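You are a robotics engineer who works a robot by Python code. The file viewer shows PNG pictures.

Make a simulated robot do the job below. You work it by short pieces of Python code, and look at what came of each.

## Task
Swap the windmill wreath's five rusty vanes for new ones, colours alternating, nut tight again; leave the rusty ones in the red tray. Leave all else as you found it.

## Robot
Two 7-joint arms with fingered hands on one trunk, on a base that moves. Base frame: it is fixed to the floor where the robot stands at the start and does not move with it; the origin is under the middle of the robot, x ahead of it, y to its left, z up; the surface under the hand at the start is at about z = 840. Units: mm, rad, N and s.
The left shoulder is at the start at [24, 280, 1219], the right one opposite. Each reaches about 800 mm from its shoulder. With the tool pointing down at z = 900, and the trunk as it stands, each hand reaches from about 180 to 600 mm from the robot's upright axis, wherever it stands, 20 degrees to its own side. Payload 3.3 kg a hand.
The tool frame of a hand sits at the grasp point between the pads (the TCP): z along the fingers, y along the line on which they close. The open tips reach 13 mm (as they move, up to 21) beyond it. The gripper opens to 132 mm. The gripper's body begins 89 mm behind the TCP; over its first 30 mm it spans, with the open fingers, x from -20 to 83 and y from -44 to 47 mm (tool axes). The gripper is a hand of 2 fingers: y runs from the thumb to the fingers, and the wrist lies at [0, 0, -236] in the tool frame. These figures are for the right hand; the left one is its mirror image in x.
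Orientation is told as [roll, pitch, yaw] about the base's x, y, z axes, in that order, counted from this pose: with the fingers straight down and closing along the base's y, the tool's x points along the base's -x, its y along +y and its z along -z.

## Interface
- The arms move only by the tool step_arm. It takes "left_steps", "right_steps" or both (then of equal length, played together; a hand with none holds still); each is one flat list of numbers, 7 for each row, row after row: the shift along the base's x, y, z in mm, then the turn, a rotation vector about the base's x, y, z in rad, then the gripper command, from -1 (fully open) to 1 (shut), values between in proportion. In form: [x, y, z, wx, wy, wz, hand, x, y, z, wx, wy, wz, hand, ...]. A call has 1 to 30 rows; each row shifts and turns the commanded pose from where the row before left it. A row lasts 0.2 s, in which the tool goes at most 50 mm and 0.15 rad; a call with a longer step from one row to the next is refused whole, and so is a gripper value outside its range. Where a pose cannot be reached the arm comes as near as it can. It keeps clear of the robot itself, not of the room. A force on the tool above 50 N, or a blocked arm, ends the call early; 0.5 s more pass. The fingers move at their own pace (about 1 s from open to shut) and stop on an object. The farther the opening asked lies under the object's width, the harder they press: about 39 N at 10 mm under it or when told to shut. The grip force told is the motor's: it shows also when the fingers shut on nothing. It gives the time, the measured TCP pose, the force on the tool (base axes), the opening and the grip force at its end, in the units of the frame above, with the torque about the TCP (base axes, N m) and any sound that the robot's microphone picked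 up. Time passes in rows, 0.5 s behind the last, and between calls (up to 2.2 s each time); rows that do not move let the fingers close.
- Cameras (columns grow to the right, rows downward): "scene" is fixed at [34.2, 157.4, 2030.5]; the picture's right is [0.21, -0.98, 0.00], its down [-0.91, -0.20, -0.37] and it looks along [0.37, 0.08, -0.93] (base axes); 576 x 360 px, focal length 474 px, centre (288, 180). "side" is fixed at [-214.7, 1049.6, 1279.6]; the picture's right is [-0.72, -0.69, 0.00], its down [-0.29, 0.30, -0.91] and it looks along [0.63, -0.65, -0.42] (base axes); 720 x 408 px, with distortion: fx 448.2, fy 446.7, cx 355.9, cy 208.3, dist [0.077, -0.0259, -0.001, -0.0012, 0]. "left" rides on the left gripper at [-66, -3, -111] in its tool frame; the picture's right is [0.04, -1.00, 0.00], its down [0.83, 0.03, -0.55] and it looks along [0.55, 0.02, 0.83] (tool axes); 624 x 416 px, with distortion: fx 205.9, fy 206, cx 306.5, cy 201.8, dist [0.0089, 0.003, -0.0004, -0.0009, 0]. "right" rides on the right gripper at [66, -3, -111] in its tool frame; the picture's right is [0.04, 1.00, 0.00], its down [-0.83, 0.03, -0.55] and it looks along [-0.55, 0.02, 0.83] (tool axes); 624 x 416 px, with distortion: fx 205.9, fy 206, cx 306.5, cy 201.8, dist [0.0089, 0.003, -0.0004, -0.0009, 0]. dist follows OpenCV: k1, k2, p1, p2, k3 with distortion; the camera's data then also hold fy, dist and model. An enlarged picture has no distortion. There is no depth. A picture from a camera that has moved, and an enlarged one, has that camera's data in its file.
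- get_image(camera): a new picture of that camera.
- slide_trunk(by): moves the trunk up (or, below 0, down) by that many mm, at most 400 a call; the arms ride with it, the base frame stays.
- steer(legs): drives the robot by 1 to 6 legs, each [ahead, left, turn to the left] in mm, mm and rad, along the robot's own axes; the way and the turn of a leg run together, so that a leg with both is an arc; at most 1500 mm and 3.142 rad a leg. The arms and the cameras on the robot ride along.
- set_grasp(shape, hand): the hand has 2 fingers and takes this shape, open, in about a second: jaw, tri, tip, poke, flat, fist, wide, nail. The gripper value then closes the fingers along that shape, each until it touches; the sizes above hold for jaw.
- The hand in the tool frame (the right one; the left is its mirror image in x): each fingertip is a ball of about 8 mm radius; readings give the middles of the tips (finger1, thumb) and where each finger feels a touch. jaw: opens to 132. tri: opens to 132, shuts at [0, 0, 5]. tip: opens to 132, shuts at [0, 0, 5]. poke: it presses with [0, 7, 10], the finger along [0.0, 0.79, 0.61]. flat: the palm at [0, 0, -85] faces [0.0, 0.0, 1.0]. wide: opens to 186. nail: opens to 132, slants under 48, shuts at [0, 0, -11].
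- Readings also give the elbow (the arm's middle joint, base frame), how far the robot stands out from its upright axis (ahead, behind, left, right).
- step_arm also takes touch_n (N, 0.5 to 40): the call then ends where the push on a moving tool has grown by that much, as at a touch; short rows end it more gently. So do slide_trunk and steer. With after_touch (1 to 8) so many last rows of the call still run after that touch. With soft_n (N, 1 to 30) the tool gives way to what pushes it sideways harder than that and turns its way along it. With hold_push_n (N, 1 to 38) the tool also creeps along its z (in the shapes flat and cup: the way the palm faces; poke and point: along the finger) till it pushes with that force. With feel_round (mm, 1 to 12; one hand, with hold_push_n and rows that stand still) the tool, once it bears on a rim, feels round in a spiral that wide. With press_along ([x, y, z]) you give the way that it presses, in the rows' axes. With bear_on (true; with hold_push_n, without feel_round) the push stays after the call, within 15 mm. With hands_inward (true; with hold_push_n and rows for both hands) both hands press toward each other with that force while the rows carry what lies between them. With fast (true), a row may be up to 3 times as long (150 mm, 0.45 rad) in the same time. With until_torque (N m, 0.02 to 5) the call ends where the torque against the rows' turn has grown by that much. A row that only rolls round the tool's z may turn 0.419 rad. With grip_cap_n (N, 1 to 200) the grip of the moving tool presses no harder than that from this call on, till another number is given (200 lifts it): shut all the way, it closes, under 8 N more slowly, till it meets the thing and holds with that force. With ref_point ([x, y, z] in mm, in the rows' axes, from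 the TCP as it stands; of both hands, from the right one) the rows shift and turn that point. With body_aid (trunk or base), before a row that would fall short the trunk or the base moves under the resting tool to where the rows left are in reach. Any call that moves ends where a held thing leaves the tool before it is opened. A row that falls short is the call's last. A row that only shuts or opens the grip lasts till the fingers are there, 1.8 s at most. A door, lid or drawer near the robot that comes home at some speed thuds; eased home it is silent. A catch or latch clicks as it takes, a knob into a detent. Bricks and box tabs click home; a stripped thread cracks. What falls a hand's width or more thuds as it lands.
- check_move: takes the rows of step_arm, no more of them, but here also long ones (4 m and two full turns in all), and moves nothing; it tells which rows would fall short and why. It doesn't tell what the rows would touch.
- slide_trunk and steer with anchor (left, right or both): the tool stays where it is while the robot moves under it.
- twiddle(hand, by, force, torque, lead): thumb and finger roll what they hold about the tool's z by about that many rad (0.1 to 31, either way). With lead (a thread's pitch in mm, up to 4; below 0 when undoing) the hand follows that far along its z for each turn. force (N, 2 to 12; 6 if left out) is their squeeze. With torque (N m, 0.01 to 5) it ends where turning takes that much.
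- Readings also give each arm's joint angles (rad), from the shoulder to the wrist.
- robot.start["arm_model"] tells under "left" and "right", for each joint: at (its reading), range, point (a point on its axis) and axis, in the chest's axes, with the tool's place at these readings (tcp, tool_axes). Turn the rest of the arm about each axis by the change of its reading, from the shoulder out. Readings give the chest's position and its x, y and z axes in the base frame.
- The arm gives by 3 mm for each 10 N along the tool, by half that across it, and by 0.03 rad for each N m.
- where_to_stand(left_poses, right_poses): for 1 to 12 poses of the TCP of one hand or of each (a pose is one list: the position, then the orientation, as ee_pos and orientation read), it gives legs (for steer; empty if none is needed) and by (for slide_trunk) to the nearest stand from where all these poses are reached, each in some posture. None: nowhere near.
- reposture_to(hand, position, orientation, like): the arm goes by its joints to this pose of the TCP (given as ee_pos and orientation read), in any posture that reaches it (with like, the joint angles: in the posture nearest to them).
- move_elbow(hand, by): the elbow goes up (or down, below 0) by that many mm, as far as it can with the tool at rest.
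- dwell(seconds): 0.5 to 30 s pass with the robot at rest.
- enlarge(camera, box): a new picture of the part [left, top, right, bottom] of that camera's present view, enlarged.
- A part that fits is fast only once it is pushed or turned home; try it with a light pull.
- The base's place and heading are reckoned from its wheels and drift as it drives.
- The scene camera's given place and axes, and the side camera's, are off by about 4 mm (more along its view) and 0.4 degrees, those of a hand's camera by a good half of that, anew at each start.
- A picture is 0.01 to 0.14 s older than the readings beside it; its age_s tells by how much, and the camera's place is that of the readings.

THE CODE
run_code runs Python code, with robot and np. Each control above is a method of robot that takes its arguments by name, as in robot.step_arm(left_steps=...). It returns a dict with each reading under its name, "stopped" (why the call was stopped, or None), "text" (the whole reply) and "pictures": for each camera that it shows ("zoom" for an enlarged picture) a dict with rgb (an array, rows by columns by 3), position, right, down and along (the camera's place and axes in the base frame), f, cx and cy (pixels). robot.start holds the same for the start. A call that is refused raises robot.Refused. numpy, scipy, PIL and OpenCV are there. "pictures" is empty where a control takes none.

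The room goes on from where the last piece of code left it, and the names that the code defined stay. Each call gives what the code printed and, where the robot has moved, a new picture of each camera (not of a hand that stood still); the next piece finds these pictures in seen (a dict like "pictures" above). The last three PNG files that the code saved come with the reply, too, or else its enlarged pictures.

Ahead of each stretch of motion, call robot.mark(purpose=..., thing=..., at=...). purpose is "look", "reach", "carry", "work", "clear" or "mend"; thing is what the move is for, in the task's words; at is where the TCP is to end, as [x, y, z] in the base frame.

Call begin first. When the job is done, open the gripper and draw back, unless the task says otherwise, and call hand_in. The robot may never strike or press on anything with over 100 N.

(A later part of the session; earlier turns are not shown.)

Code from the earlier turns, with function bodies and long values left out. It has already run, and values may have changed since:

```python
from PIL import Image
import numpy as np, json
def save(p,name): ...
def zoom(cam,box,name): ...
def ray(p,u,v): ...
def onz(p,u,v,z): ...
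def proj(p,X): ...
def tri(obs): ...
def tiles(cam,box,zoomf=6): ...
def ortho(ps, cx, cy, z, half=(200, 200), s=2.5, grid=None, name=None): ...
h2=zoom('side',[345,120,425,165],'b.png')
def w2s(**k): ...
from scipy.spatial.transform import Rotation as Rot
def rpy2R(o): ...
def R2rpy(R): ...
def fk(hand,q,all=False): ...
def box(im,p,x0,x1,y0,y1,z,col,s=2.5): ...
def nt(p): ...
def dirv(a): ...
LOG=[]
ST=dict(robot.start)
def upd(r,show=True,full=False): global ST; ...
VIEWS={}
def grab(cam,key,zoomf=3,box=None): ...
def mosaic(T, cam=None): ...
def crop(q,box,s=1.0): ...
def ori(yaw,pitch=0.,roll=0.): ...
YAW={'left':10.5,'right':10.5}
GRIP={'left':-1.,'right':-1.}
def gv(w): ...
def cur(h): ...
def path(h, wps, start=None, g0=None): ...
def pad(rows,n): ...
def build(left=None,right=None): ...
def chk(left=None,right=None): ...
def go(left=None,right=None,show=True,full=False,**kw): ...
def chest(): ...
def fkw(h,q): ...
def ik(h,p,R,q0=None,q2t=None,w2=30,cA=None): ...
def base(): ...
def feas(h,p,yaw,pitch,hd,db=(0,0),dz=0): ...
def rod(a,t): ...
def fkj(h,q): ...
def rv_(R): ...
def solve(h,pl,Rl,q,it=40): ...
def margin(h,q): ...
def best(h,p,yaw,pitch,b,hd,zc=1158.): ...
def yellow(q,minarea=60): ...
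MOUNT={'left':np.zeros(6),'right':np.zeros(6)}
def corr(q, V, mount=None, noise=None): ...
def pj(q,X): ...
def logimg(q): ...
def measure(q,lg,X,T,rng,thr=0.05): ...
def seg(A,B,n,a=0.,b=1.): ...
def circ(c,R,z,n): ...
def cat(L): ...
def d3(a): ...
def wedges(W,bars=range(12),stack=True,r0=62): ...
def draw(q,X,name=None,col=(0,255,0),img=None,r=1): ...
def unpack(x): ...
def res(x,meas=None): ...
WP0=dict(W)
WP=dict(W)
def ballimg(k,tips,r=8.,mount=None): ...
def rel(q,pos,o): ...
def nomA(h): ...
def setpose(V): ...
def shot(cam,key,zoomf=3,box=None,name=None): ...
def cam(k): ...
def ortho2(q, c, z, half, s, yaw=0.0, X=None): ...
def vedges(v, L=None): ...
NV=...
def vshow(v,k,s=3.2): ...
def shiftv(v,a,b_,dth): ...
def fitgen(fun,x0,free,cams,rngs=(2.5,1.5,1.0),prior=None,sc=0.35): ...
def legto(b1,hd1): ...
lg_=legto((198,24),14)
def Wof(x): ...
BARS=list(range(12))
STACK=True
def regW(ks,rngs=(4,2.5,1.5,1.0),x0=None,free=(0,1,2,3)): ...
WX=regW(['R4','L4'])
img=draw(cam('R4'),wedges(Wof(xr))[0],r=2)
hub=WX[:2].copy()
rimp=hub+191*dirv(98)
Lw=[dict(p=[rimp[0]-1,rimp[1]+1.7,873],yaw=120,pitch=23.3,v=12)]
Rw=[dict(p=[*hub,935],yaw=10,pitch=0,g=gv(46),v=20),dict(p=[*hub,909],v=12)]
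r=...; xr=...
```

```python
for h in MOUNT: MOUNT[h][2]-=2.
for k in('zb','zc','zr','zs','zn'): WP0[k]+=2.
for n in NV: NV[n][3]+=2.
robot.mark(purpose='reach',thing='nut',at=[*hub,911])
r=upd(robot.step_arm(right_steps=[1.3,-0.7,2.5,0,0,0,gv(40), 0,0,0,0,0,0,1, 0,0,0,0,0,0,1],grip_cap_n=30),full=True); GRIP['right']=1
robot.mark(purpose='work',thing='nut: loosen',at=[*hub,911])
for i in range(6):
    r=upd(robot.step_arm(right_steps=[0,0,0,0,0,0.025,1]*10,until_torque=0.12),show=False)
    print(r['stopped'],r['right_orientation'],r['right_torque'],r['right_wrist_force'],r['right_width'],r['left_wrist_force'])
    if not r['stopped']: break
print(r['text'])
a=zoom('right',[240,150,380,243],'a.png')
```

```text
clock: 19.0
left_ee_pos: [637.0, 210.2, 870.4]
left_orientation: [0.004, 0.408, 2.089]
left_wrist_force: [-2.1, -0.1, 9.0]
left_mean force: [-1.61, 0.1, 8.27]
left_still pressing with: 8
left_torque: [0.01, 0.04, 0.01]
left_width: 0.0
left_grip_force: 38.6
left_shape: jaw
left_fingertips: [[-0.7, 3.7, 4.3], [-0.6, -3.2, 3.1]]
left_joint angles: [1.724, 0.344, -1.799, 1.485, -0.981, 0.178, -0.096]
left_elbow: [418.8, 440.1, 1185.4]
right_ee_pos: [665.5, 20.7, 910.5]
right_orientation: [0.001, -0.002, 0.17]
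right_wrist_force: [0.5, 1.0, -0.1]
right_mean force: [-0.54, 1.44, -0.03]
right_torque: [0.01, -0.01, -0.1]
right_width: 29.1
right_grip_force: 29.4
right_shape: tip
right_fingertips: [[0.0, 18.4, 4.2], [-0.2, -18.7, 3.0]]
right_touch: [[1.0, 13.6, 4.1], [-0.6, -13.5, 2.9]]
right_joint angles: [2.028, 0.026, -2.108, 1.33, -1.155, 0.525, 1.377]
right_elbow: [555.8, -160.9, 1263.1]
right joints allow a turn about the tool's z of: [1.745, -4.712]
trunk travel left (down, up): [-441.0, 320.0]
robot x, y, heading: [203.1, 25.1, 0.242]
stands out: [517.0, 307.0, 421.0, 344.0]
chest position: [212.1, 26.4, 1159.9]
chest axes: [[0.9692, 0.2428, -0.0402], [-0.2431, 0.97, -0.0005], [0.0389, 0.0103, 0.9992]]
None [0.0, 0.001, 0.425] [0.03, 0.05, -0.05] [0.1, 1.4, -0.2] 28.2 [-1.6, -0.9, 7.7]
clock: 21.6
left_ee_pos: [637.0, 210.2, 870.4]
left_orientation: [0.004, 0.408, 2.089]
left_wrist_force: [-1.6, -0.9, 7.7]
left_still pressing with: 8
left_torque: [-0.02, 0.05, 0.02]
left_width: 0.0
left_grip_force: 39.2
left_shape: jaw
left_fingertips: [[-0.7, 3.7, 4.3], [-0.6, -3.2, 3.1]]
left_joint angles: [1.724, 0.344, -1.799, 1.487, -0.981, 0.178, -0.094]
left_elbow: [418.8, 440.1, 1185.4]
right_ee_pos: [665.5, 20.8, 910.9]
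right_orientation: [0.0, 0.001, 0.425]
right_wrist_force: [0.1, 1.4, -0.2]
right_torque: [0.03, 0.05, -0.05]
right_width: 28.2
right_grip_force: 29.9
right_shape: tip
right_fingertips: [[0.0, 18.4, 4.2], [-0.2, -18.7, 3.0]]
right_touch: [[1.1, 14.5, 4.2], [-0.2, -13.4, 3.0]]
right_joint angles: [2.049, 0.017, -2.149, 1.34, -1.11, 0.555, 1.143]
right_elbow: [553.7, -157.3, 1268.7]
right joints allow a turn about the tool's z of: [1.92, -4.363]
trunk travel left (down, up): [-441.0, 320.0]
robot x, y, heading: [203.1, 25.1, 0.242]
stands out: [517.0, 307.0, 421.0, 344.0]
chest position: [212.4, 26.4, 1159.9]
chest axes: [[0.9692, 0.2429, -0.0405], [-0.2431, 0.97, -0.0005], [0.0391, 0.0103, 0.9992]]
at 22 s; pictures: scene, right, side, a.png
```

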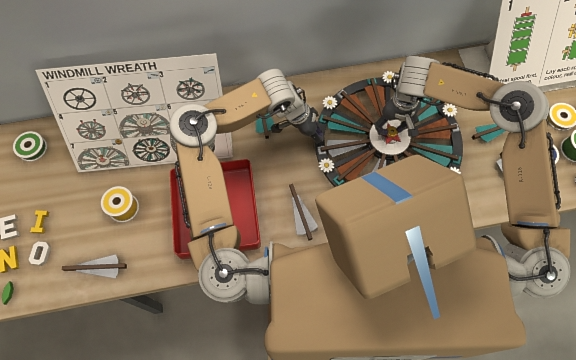

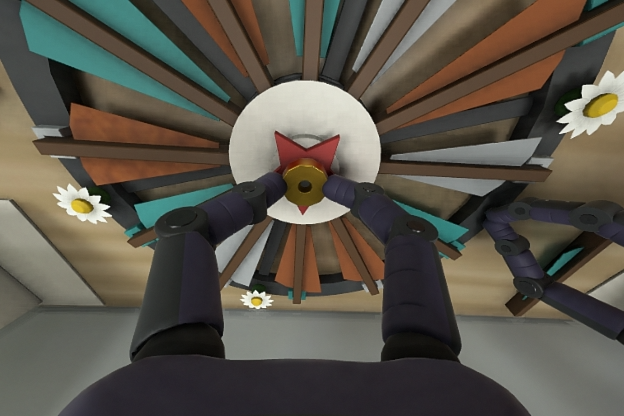

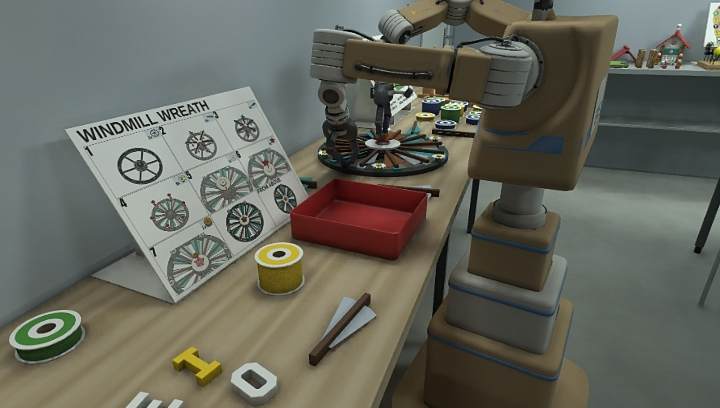

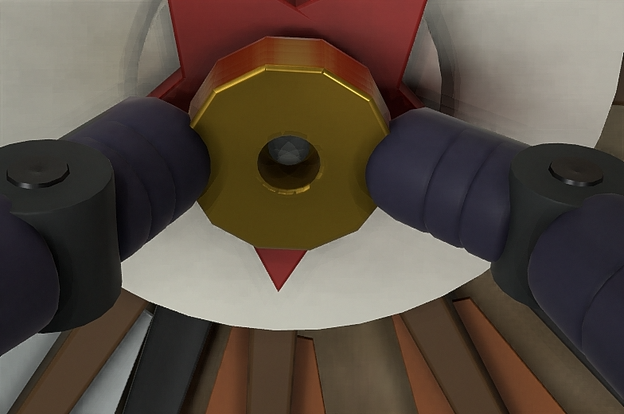

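```python
robot.mark(purpose='work',thing='nut: unscrew',at=[*hub,920])
r=upd(robot.twiddle(hand='right',by=-31,force=6,lead=-1.5),full=True)
a=zoom('right',[240,150,380,243],'a.png'); b=zoom('side',[345,105,425,165],'b.png')
```

```text
clock: 83.2
left_ee_pos: [637.5, 210.2, 870.5]
left_orientation: [0.002, 0.41, 2.091]
left_wrist_force: [-1.4, -0.3, 7.2]
left_mean force: [-0.34, -0.14, 8.23]
left_still pressing with: 8
left_torque: [0.02, 0.02, 0.02]
left_width: 0.0
left_grip_force: 38.7
left_shape: jaw
left_fingertips: [[-0.1, 5.7, 4.5], [-0.6, -3.2, 3.1]]
left_joint angles: [1.726, 0.344, -1.799, 1.485, -0.981, 0.178, -0.094]
left_elbow: [415.0, 437.6, 1184.0]
right_ee_pos: [663.1, 18.7, 916.4]
right_orientation: [-0.006, -0.02, -1.832]
right_wrist_force: [-0.2, -0.3, 0.1]
right_mean force: [-0.22, 0.16, -0.23]
right_torque: [-0.01, 0.01, 0.02]
right_width: 36.0
right_grip_force: 0.0
right_shape: tip
right_fingertips: [[0.1, 25.8, 5.4], [0.0, -26.9, 4.9]]
right_joint angles: [2.147, -0.044, -2.314, 1.377, -0.922, 0.677, -2.775]
right_elbow: [540.7, -145.0, 1289.2]
trunk travel left (down, up): [-440.0, 321.0]
robot x, y, heading: [203.1, 25.1, 0.242]
stands out: [518.0, 307.0, 421.0, 341.0]
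chest position: [213.3, 24.7, 1157.6]
chest axes: [[0.9692, 0.2428, -0.0406], [-0.2431, 0.97, -0.0004], [0.0392, 0.0103, 0.9992]]
fingers rolled: -16.581
strokes: 6
at 83 s; pictures: scene, right, side, a.png, b.png
```

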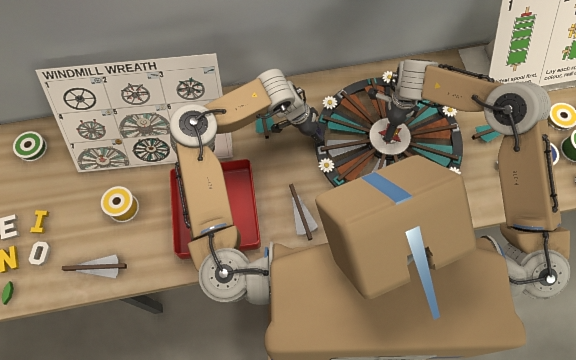

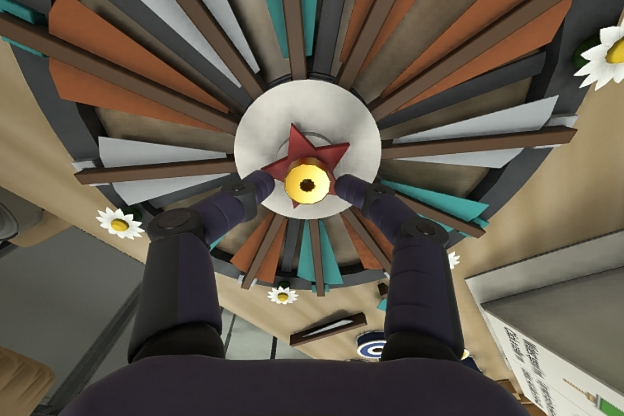

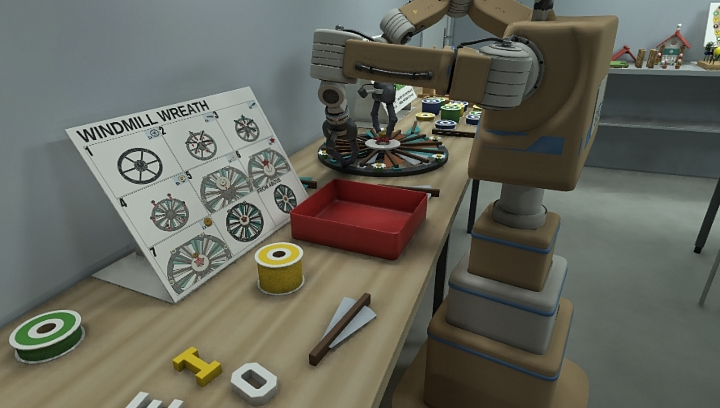

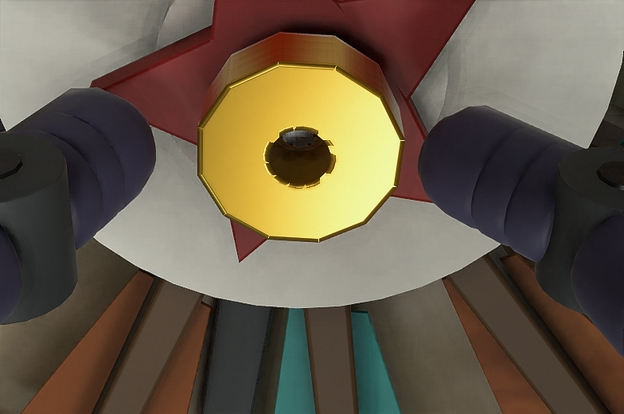

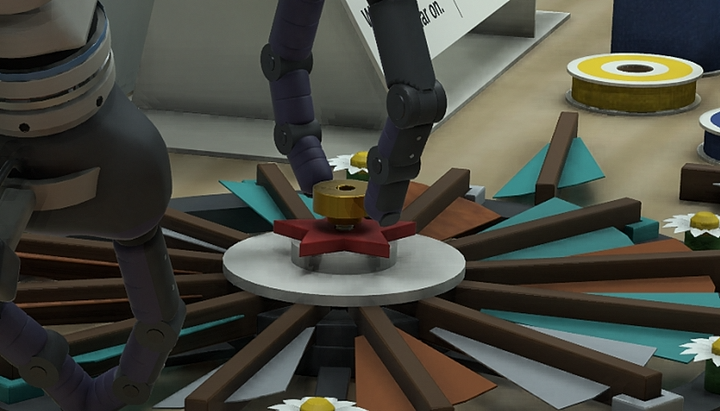

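```python
YAW['right']=255.; GRIP['right']=gv(36)
def zat(p,u,v,xy):
    o,d=ray(p,u,v); s=((np.array(xy)-o[:2])@d[:2])/(d[:2]@d[:2]); return o+s*d
print(zat(h2,341,124,hub),zat(b,346,187,hub))
shot('right','R6',3,[0,0,624,300]); STACK=False; xr=regW(['R6']); STACK=True
x,i=fitgen(lambda x:circ(x[:2],WP0['Rn'],x[2],72),[xr[0],xr[1],WP0['zn']+xr[3]+4.5],[0,1,2],[cam('R6')],(2,1.2,1.0)); print(x,i,'rise',x[2]-WP0['zn']-xr[3],VIEWS['R6']['pos'])
print(LOG[-1].keys())
c=zoom('side',[365,125,405,150],'a.png')
```

```text
[664.76  18.67 908.52] [664.66  18.59 911.96]
['R6'] [664.02  18.54  23.09   0.32] (302, 0.69, 0.26)
[663.56  17.47 911.38] (72, 0.93, 0.14) rise 0.8180114072293798 [663.41  18.1  917.36]
dict_keys(['stopped', 'text', 'clock', 'left_ee_pos', 'left_orientation', 'left_wrist_force', 'left_mean force', 'left_still pressing with', 'left_torque', 'left_width', 'left_grip_force', 'left_shape', 'left_fingertips', 'left_joint angles', 'left_elbow', 'right_ee_pos', 'right_orientation', 'right_wrist_force', 'right_mean force', 'right_torque', 'right_width', 'right_grip_force', 'right_shape', 'right_fingertips', 'right_joint angles', 'right_elbow', 'trunk travel left (down, up)', 'robot x, y, heading', 'stands out', 'chest position', 'chest axes', 'fingers rolled', 'strokes'])
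at 83 s; pictures: a.png
```

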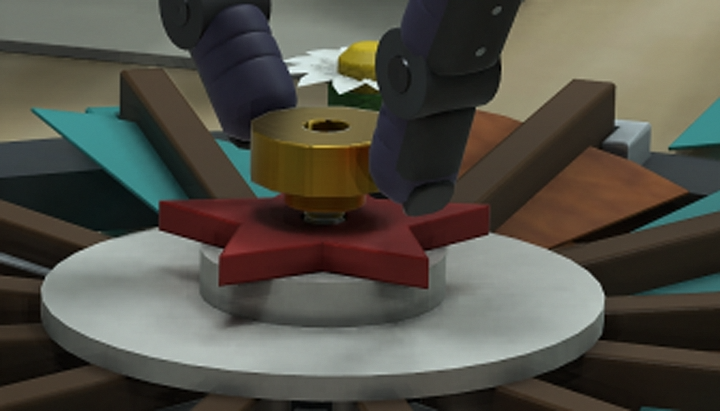

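```python
def spin(ang,dz,g,n=13): return [[0,0,dz/n,0,0,ang/n,g] for _ in range(n)]
def steps(h,rows,**kw):
    r=robot.step_arm(**{h+'_steps':[float(x) for x in np.array(rows).ravel()]},**kw); upd(r,show=False); GRIP[h]=float(rows[-1][6])
    YAW[h]+=np.degrees(np.array(rows)[:,5].sum()); YAW[h]=cur(h)[3]; return r
def brief(r,h):
    print(r['clock'],r['stopped'],r[h+'_ee_pos'],r[h+'_orientation'],'F',r[h+'_wrist_force'],'mean',r.get(h+'_mean force'),'T',r[h+'_torque'],'w',r[h+'_width'],'g',r[h+'_grip_force'],'q7',r[h+'_joint angles'][6],[l for l in r['text'].split('\n') if 'reach' in l or 'sound' in l or 'heard' in l])
robot.mark(purpose='work',thing='nut: unscrew',at=[*hub,922])
c=cur('right'); fix=Rot.from_matrix(ori(c[3])@ori(*c[3:]).T).as_rotvec()
r=steps('right',[[1.2,0.3,-2.6,*fix,gv(40)]]+spin(-5.4,0,gv(40)),grip_cap_n=12); brief(r,'right')
shot('right','R7',3,[0,0,624,300]); STACK=False; xr=regW(['R7']); STACK=True; print(VIEWS['R7']['pos'])
a=zoom('right',[240,150,380,243],'a.png')
```

```text
86.5 None [666.1, 20.5, 915.3] [-0.004, -0.001, -0.947] F [-0.3, -1.0, 0.1] mean None T [0.0, 0.02, 0.02] w 38.6 g 0.0 q7 2.44 []
['R7'] [663.91  19.61  22.75   0.05] (303, 0.78, 0.15)
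[664.95  20.29 914.73]
at 86 s; pictures: scene, right, side, a.png
```

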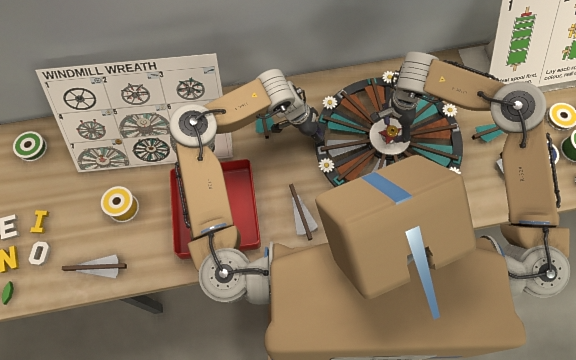

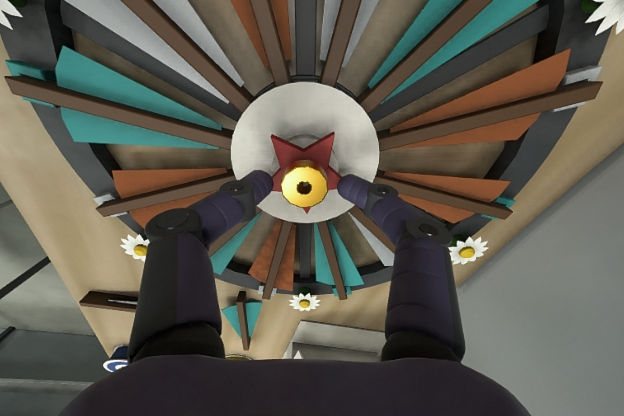

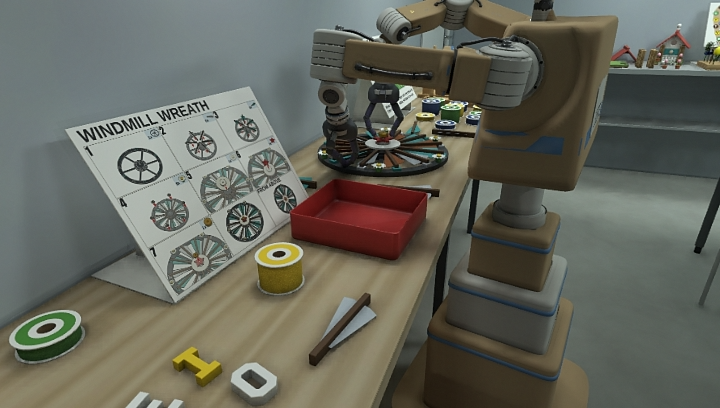

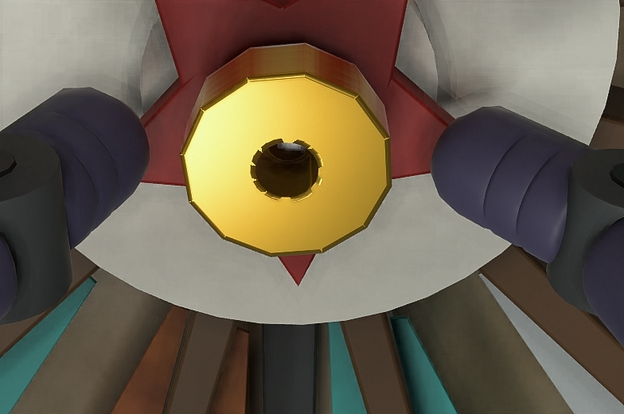

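```python
Z=lambda g:[0,0,0,0,0,0,g]
P125=1.25*5.4/(2*np.pi)
r=steps('right',[[-0.8,-0.7,-0.7,0,0,0,gv(34)],Z(1)]+spin(5.4,P125,1)+[[0,0,1.0,0,0,0,1],Z(1),Z(1),Z(1)],grip_cap_n=12); brief(r,'right')
print(r['right_fingertips'],r.get('right_touch'))
c=zoom('side',[365,125,405,150],'a.png')
```

```text
90.9 None [665.6, 20.9, 914.8] [-0.002, -0.004, -1.831] F [0.1, 0.7, -2.2] mean [-0.71, 1.12, -2.02] T [0.0, 0.03, 0.02] w 25.0 g 11.9 q7 -2.745 []
[[0.3, 20.6, 5.2], [-0.1, -19.9, 3.8]] [[0.7, 15.1, 5.0], [-1.1, -13.4, 3.3]]
at 91 s; pictures: scene, right, side, a.png
```

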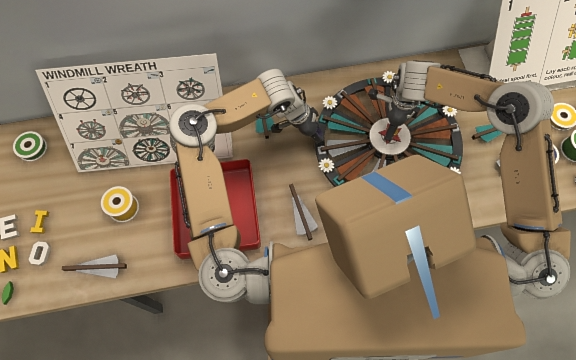

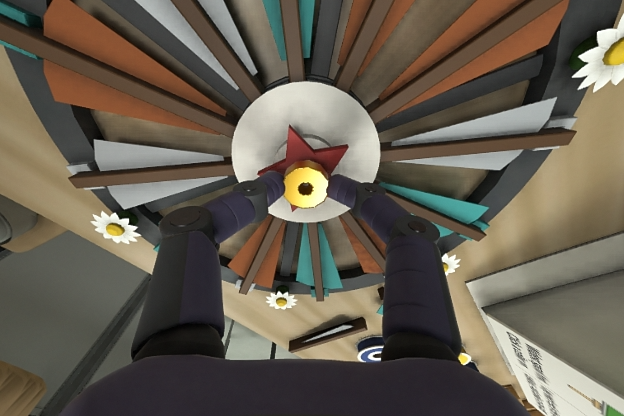

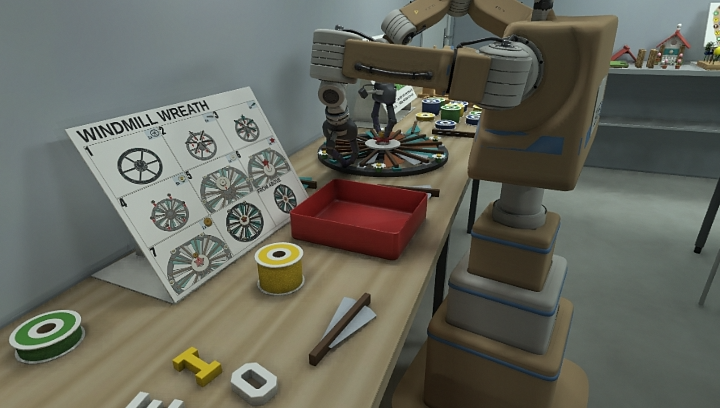

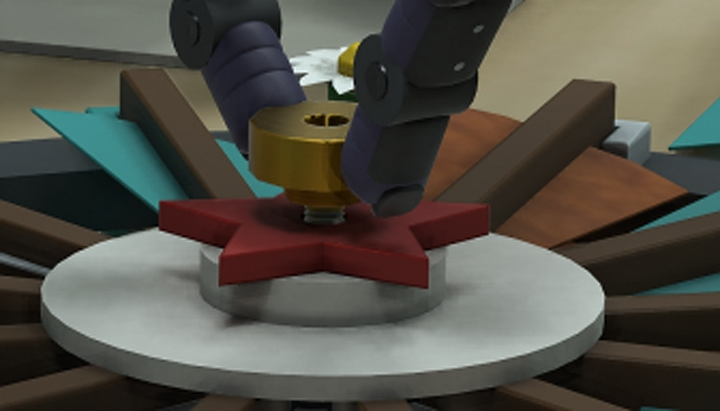

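```python
nst=1
for i in range(7):
    turn=spin(5.4,P125,1); turn[-1][2]+=1.0
    r=steps('right',[Z(gv(37))]+spin(-5.4,-1.0,gv(37))+[Z(1)]+turn+[Z(1),Z(1)],grip_cap_n=12); nst+=1
    r2=upd(robot.dwell(seconds=0.5),show=False) if r['right_mean force'][2]>-1.2 else r
    brief(r2,'right')
    if r['stopped'] or r2['right_mean force'][2]>-0.9: break
print(nst)
c=zoom('side',[365,122,405,147],'a.png')
```

```text
99.2 None [664.0, 19.2, 916.1] [-0.001, -0.003, -1.831] F [-1.4, 0.2, -0.3] mean [0.08, 0.23, -0.75] T [0.01, -0.02, -0.01] w 26.8 g 12.0 q7 -2.749 []
2
at 99 s; pictures: scene, side, a.png
```

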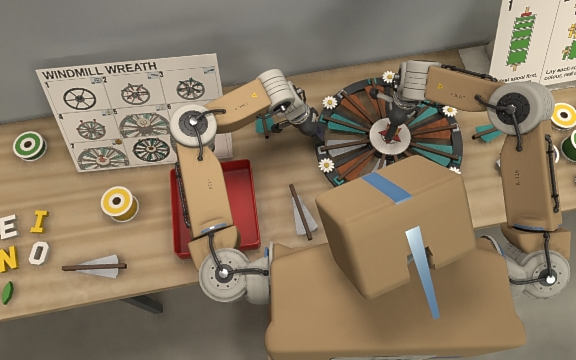

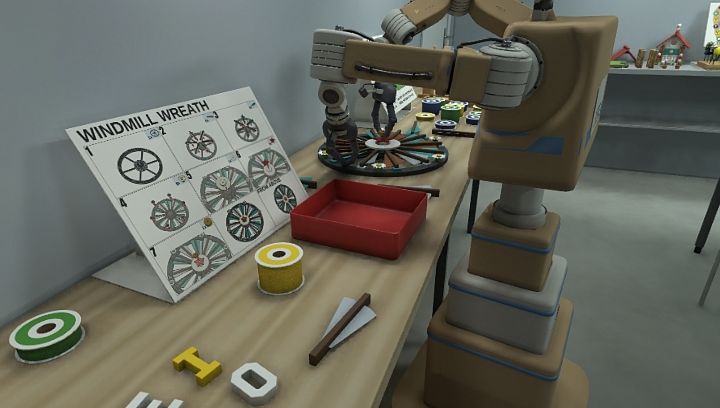

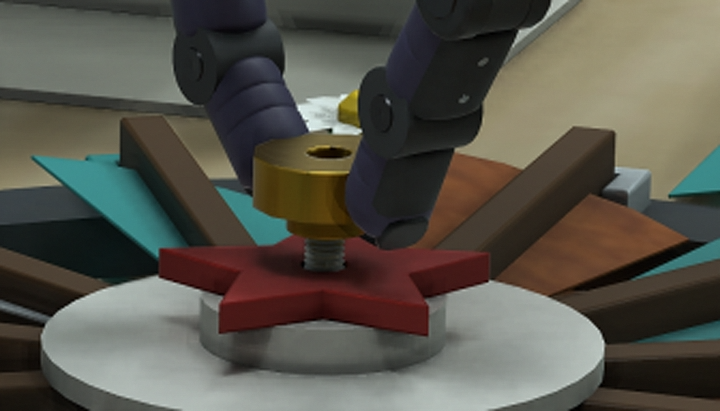

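```python
PK=np.array([552.,-231.])
Rw=[dict(d=[0,0,8],v=4),dict(d=[0,0,14],v=14),dict(p=[*(PK+0.12*(hub-PK)),915],yaw=170,pitch=0,v=40),dict(p=[*PK,868],yaw=158,v=25)]
r=chk(right=Rw+[dict(p=[*PK,855])])
if 'every row' in r['text']:
    robot.mark(purpose='carry',thing='nut',at=[*PK,856])
    r=go(right=Rw[:1],touch_n=5)
    if not r['stopped']:
        r=go(right=Rw[1:])
        r=go(right=[dict(p=[*PK,853],v=2.5)],touch_n=2.0,full=True)
a=zoom('right',[240,150,380,243],'a.png'); shot('right','R8',3,[0,0,624,300],'b.png')
```

```text
18 rows: every row is in reach
right fingertips at the last pose, as now bent (base frame): [[544.0, -249.0, 850.0], [559.0, -212.0, 851.0]]
t 100.0 stopped: None
  left [637.4, 210.1, 870.5] [0.002, 0.41, 2.091] F [0.2, 0.6, 6.8] T [-0.01, 0.05, 0.03] w 0.0 g 38.6
  right [663.0, 17.9, 924.2] [-0.001, -0.001, -1.831] F [-0.5, 0.1, -0.8] T [0.0, 0.0, -0.02] w 26.8 g 11.9
t 104.1 stopped: None
  left [637.4, 209.9, 870.5] [0.001, 0.406, 2.089] F [-0.4, 2.0, 8.1] T [0.01, 0.0, 0.03] w 0.0 g 38.9
  right [553.2, -229.9, 869.6] [0.01, 0.003, 2.757] F [-0.1, 0.3, -0.6] T [-0.01, 0.01, -0.02] w 26.8 g 11.7
clock: 106.2
left_ee_pos: [637.4, 209.8, 870.5]
left_orientation: [0.001, 0.406, 2.089]
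left_wrist_force: [-0.7, 1.6, 7.7]
left_still pressing with: 8
left_torque: [-0.01, 0.03, -0.02]
left_width: 0.0
left_grip_force: 39.3
left_shape: jaw
left_fingertips: [[-0.2, 5.4, 5.1], [-0.6, -3.2, 3.1]]
left_joint angles: [1.724, 0.344, -1.799, 1.484, -0.981, 0.178, -0.096]
left_elbow: [417.2, 441.2, 1187.3]
right_ee_pos: [551.9, -230.8, 855.0]
right_orientation: [0.01, 0.003, 2.757]
right_wrist_force: [-0.2, 0.0, -1.4]
right_torque: [0.0, -0.01, 0.01]
right_width: 26.7
right_grip_force: 12.1
right_shape: tip
right_fingertips: [[-0.4, 19.0, 4.3], [-0.1, -19.9, 3.8]]
right_touch: [[2.1, 13.9, 3.9], [-0.6, -13.8, 3.7]]
right_joint angles: [2.138, 0.913, -2.271, 2.377, -1.171, 0.031, -1.15]
right_elbow: [522.1, -412.6, 1239.9]
right joints allow a turn about the tool's z of: [4.014, -1.745]
trunk travel left (down, up): [-441.0, 320.0]
robot x, y, heading: [203.1, 25.1, 0.242]
stands out: [518.0, 307.0, 419.0, 570.0]
chest position: [213.2, 23.7, 1158.9]
chest axes: [[0.9692, 0.2429, -0.0398], [-0.2431, 0.97, 0.0008], [0.0388, 0.0089, 0.9992]]
stopped in row 7 (right hand): the force on the tool changed by as much as was asked; the commanded pose now lies on the row's line, as far along as the tool got
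at 106 s; pictures: scene, right, side, a.png, b.png
```

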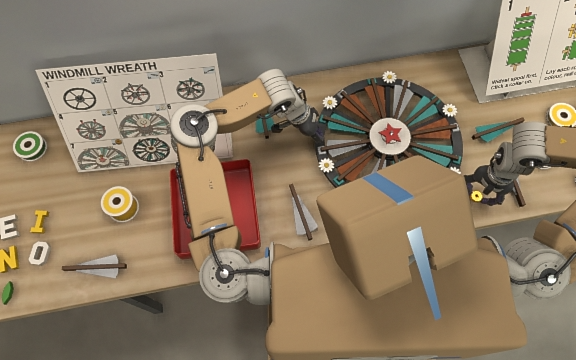

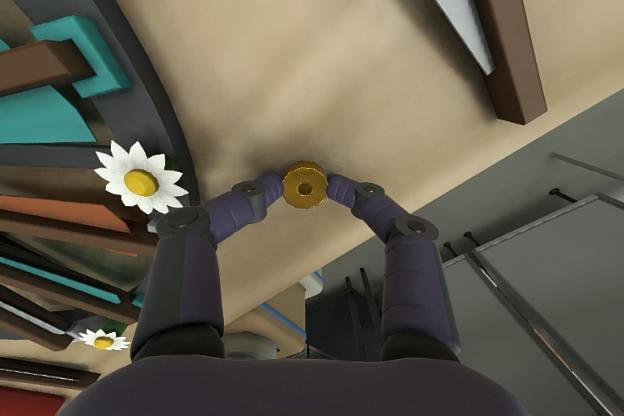

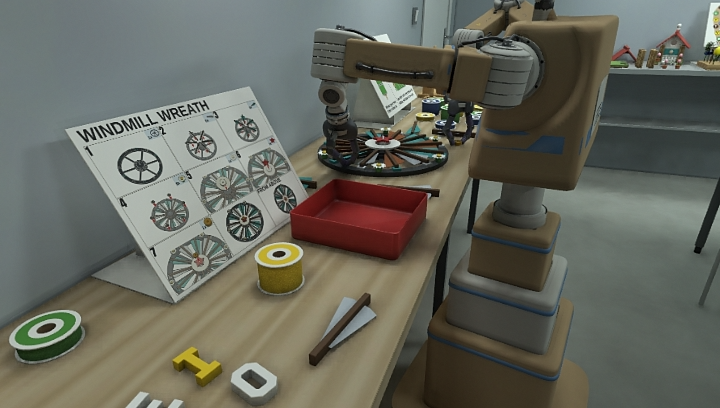

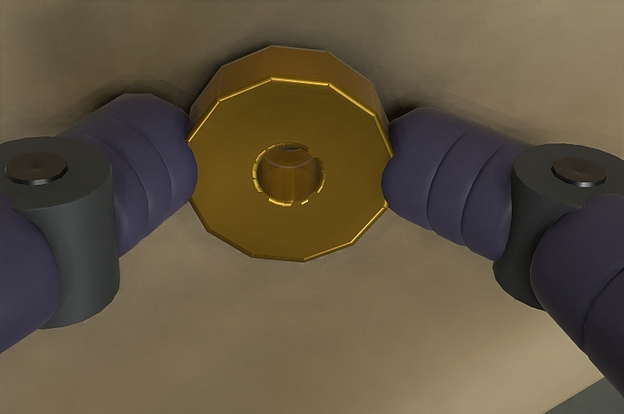

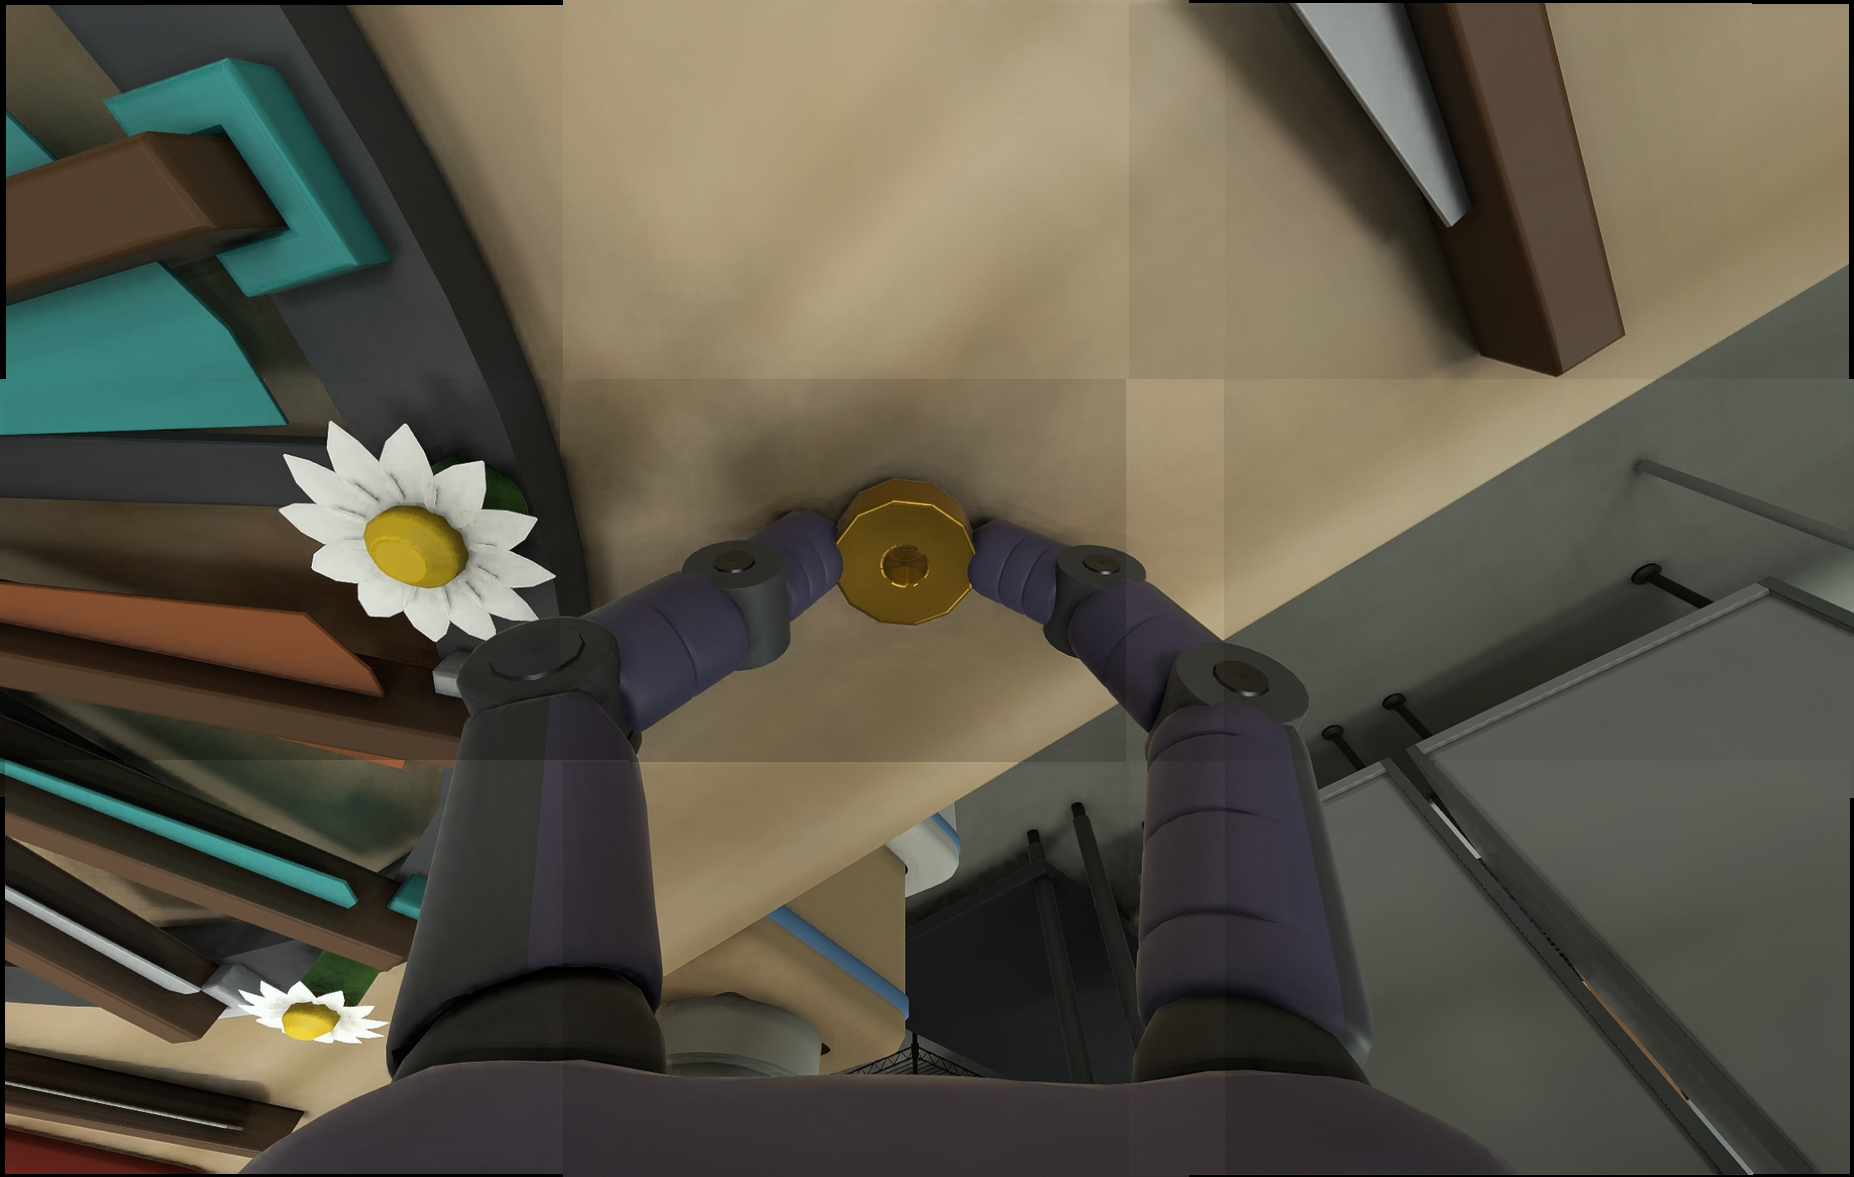

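```python
NUTP=np.array(ST['right_ee_pos'][:2]); print(VIEWS['R8']['pos'])
x,i=fitgen(lambda x:circ(x[:2],WP0['Rn'],x[2],72),[*NUTP,857.2],[0,1],[cam('R8')],(3,2,1.2,1.0)); print('nut',x,i)
robot.mark(purpose='clear',thing='nut',at=[*PK,900])
r=steps('right',[[0,0,0,0,0,0,gv(40)]]); brief(r,'right')
Rw=[dict(d=[0,0,14],v=14),dict(d=[8,16,40],v=45,yaw=150,pitch=0,g=gv(60)),dict(p=[*hub,925],yaw=68,pitch=0,g=-1,v=40),dict(p=[*hub,895],v=16),dict(p=[*hub,882.5],v=7)]
r=chk(right=Rw)
if 'every row' in r['text']:
    robot.mark(purpose='reach',thing='cap with the star',at=[*hub,882.5])
    r=go(right=Rw)
    print(r['right_fingertips'],r.get('right_touch'))
    shot('right','R9',3,[0,0,624,300],'a.png'); STACK=False; xr=regW(['R9']); print(VIEWS['R9']['pos'])
    c=zoom('side',[345,110,425,165],'b.png')
```

```text
[ 550.97 -231.09  856.36]
nut [ 551.66 -230.33  857.2 ] (60, 0.93, 0.12)
107.2 None [551.9, -230.2, 855.2] [0.01, 0.003, 2.757] F [0.0, -0.5, 0.2] mean [0.05, 0.26, 0.41] T [-0.01, 0.01, 0.0] w 40.4 g 0.1 q7 -1.154 []
17 rows: every row is in reach
right fingertips at the last pose, as now bent (base frame): [[639.0, 28.0, 877.0], [690.0, 8.0, 878.0]]
t 111.7 stopped: None
  left [637.4, 209.9, 870.5] [0.002, 0.409, 2.089] F [0.7, -0.5, 7.5] T [0.03, 0.04, 0.04] w 0.0 g 39.3
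  right [662.7, 17.1, 883.2] [-0.012, -0.001, 1.187] F [-0.9, -0.7, 0.0] T [0.04, -0.02, 0.01] w 130.6 g 0.1
[[-0.6, 74.3, 5.1], [0.3, -74.0, 3.8]] None
['R9'] [665.13  19.87  22.94   0.03] (258, 0.86, 0.13)
[663.18  18.49 882.11]
at 112 s; pictures: scene, right, side, a.png, b.png
```

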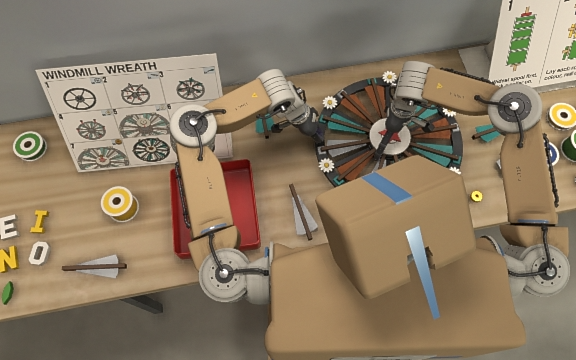

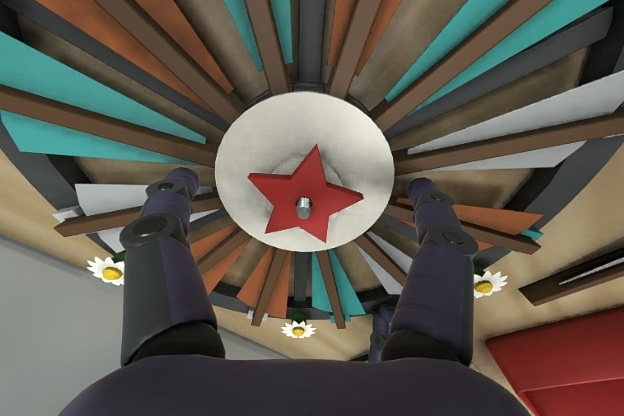

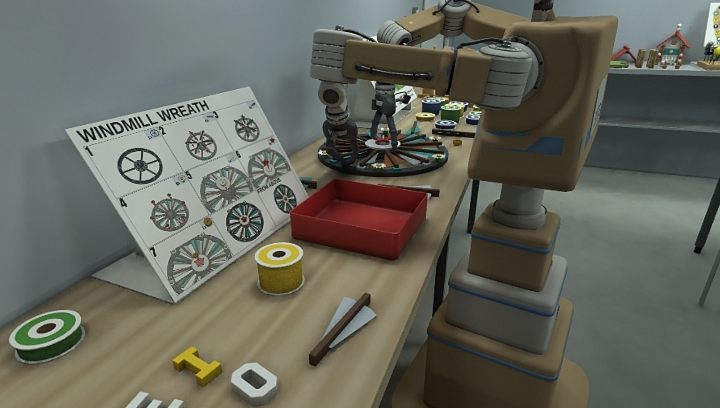

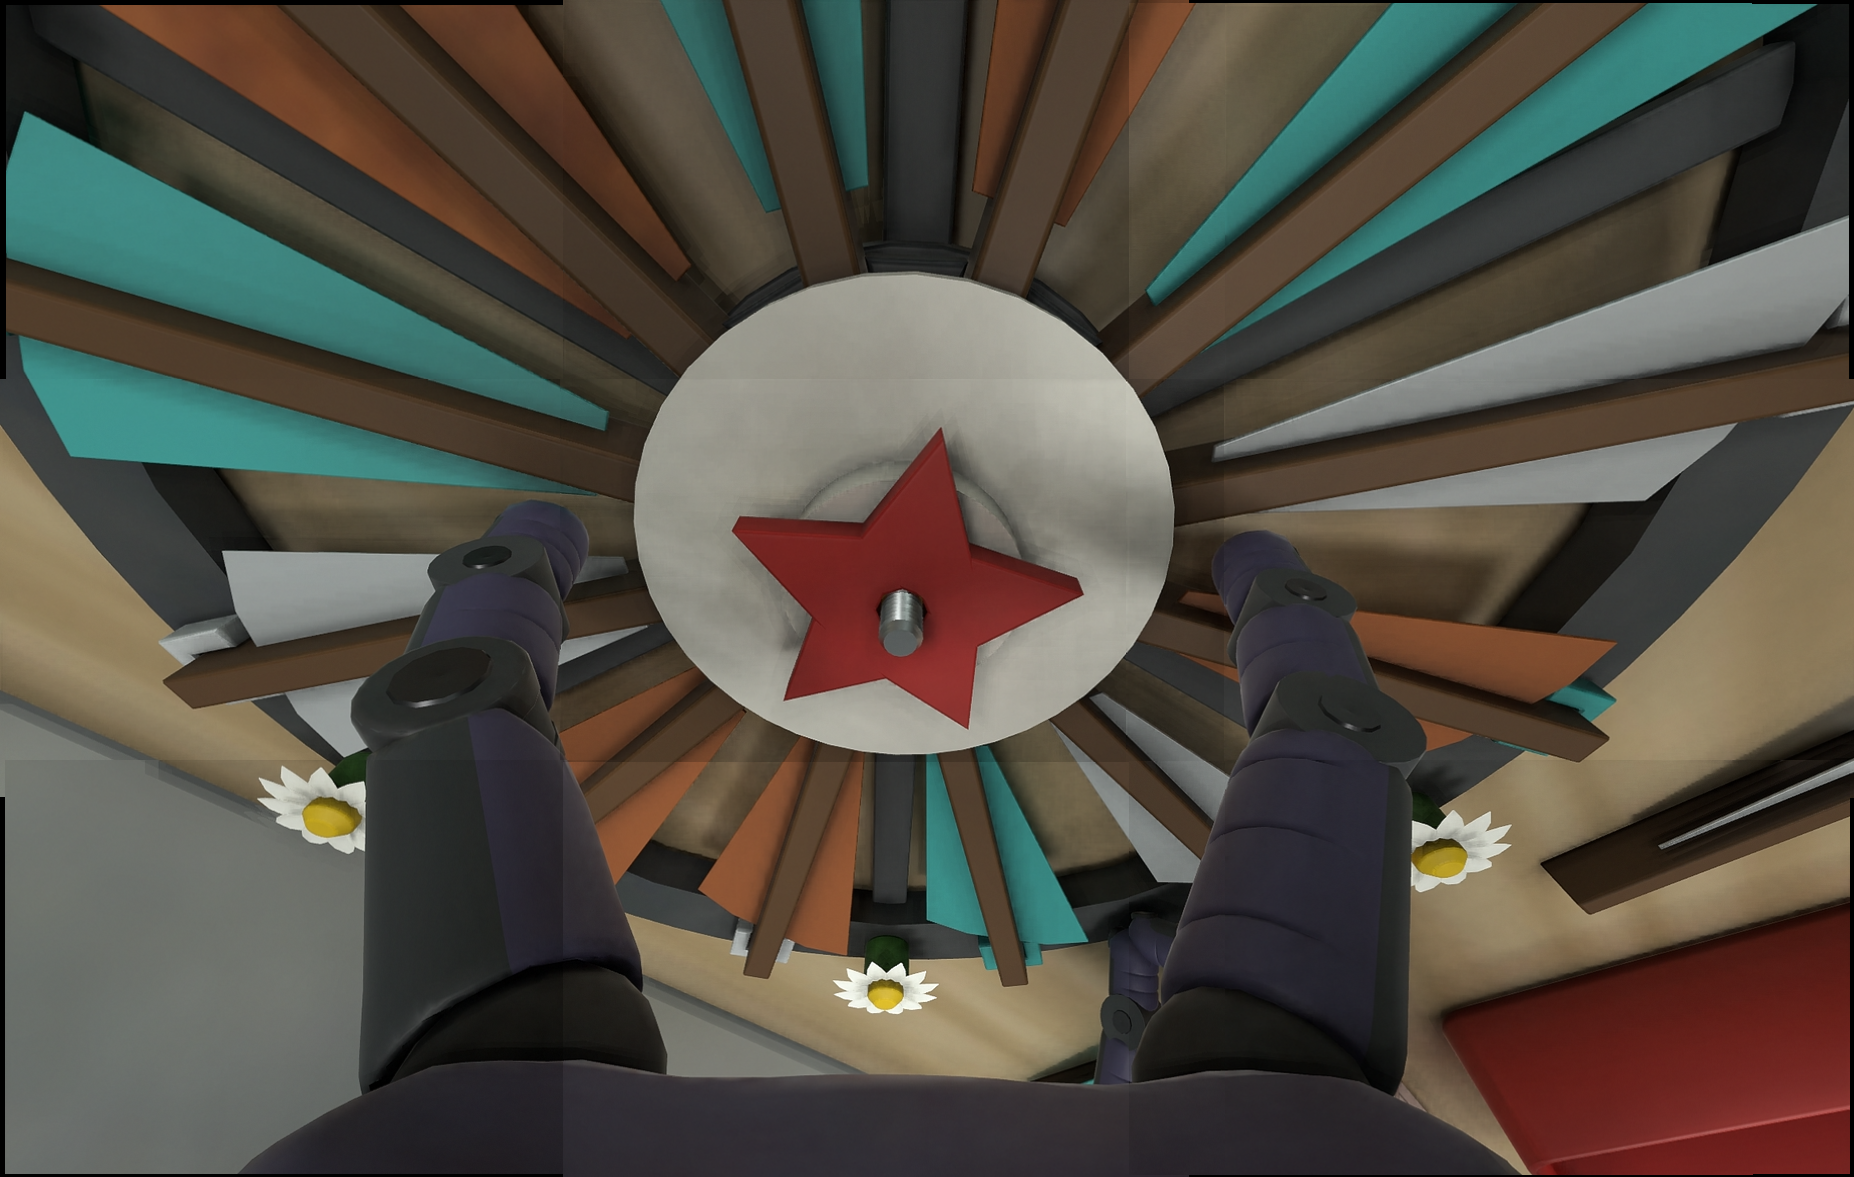

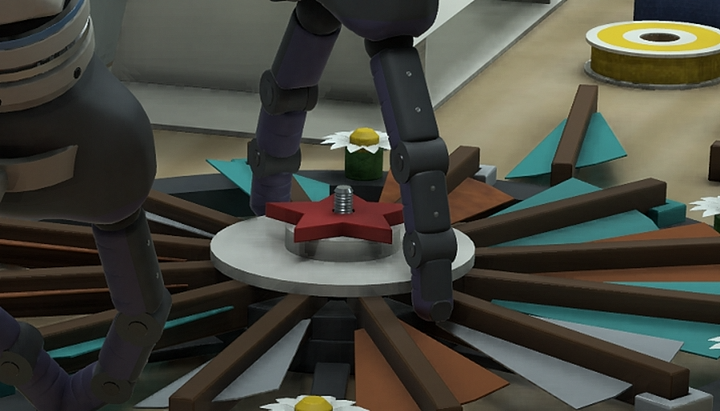

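```python
def fixrot(h,yaw,pitch=0.,o=None):
    R=rpy2R(ST[h+'_orientation'] if o is None else o); return Rot.from_matrix(ori(yaw,pitch)@R.T).as_rotvec()
print(VIEWS['R9']['ori'])
om=(VIEWS['R9']['ori']+np.array(ST['right_orientation']))/2
d=xr[:2]-VIEWS['R9']['pos'][:2]
robot.mark(purpose='reach',thing='cap with the star',at=[*hub,882])
r=steps('right',[[*d,0,*fixrot('right',68,0,om),gv(124)],Z(gv(122)),Z(gv(90)),Z(gv(90)),Z(gv(90))],grip_cap_n=18); brief(r,'right'); print(r['right_fingertips'],r.get('right_touch'))
a=zoom('right',[160,80,460,280],'a.png')
```

```text
[-0.01  0.    1.19]
113.9 None [666.2, 17.9, 882.2] [-0.001, 0.0, 1.187] F [1.2, 0.2, 0.7] mean [0.11, 0.07, -0.05] T [-0.03, -0.04, 0.0] w 106.7 g 18.7 q7 0.323 []
[[0.1, 60.5, 7.1], [-0.6, -56.5, 5.7]] [[-0.5, 55.0, 6.3], [0.0, -50.9, 6.3]]
at 114 s; pictures: scene, right, side, a.png
```

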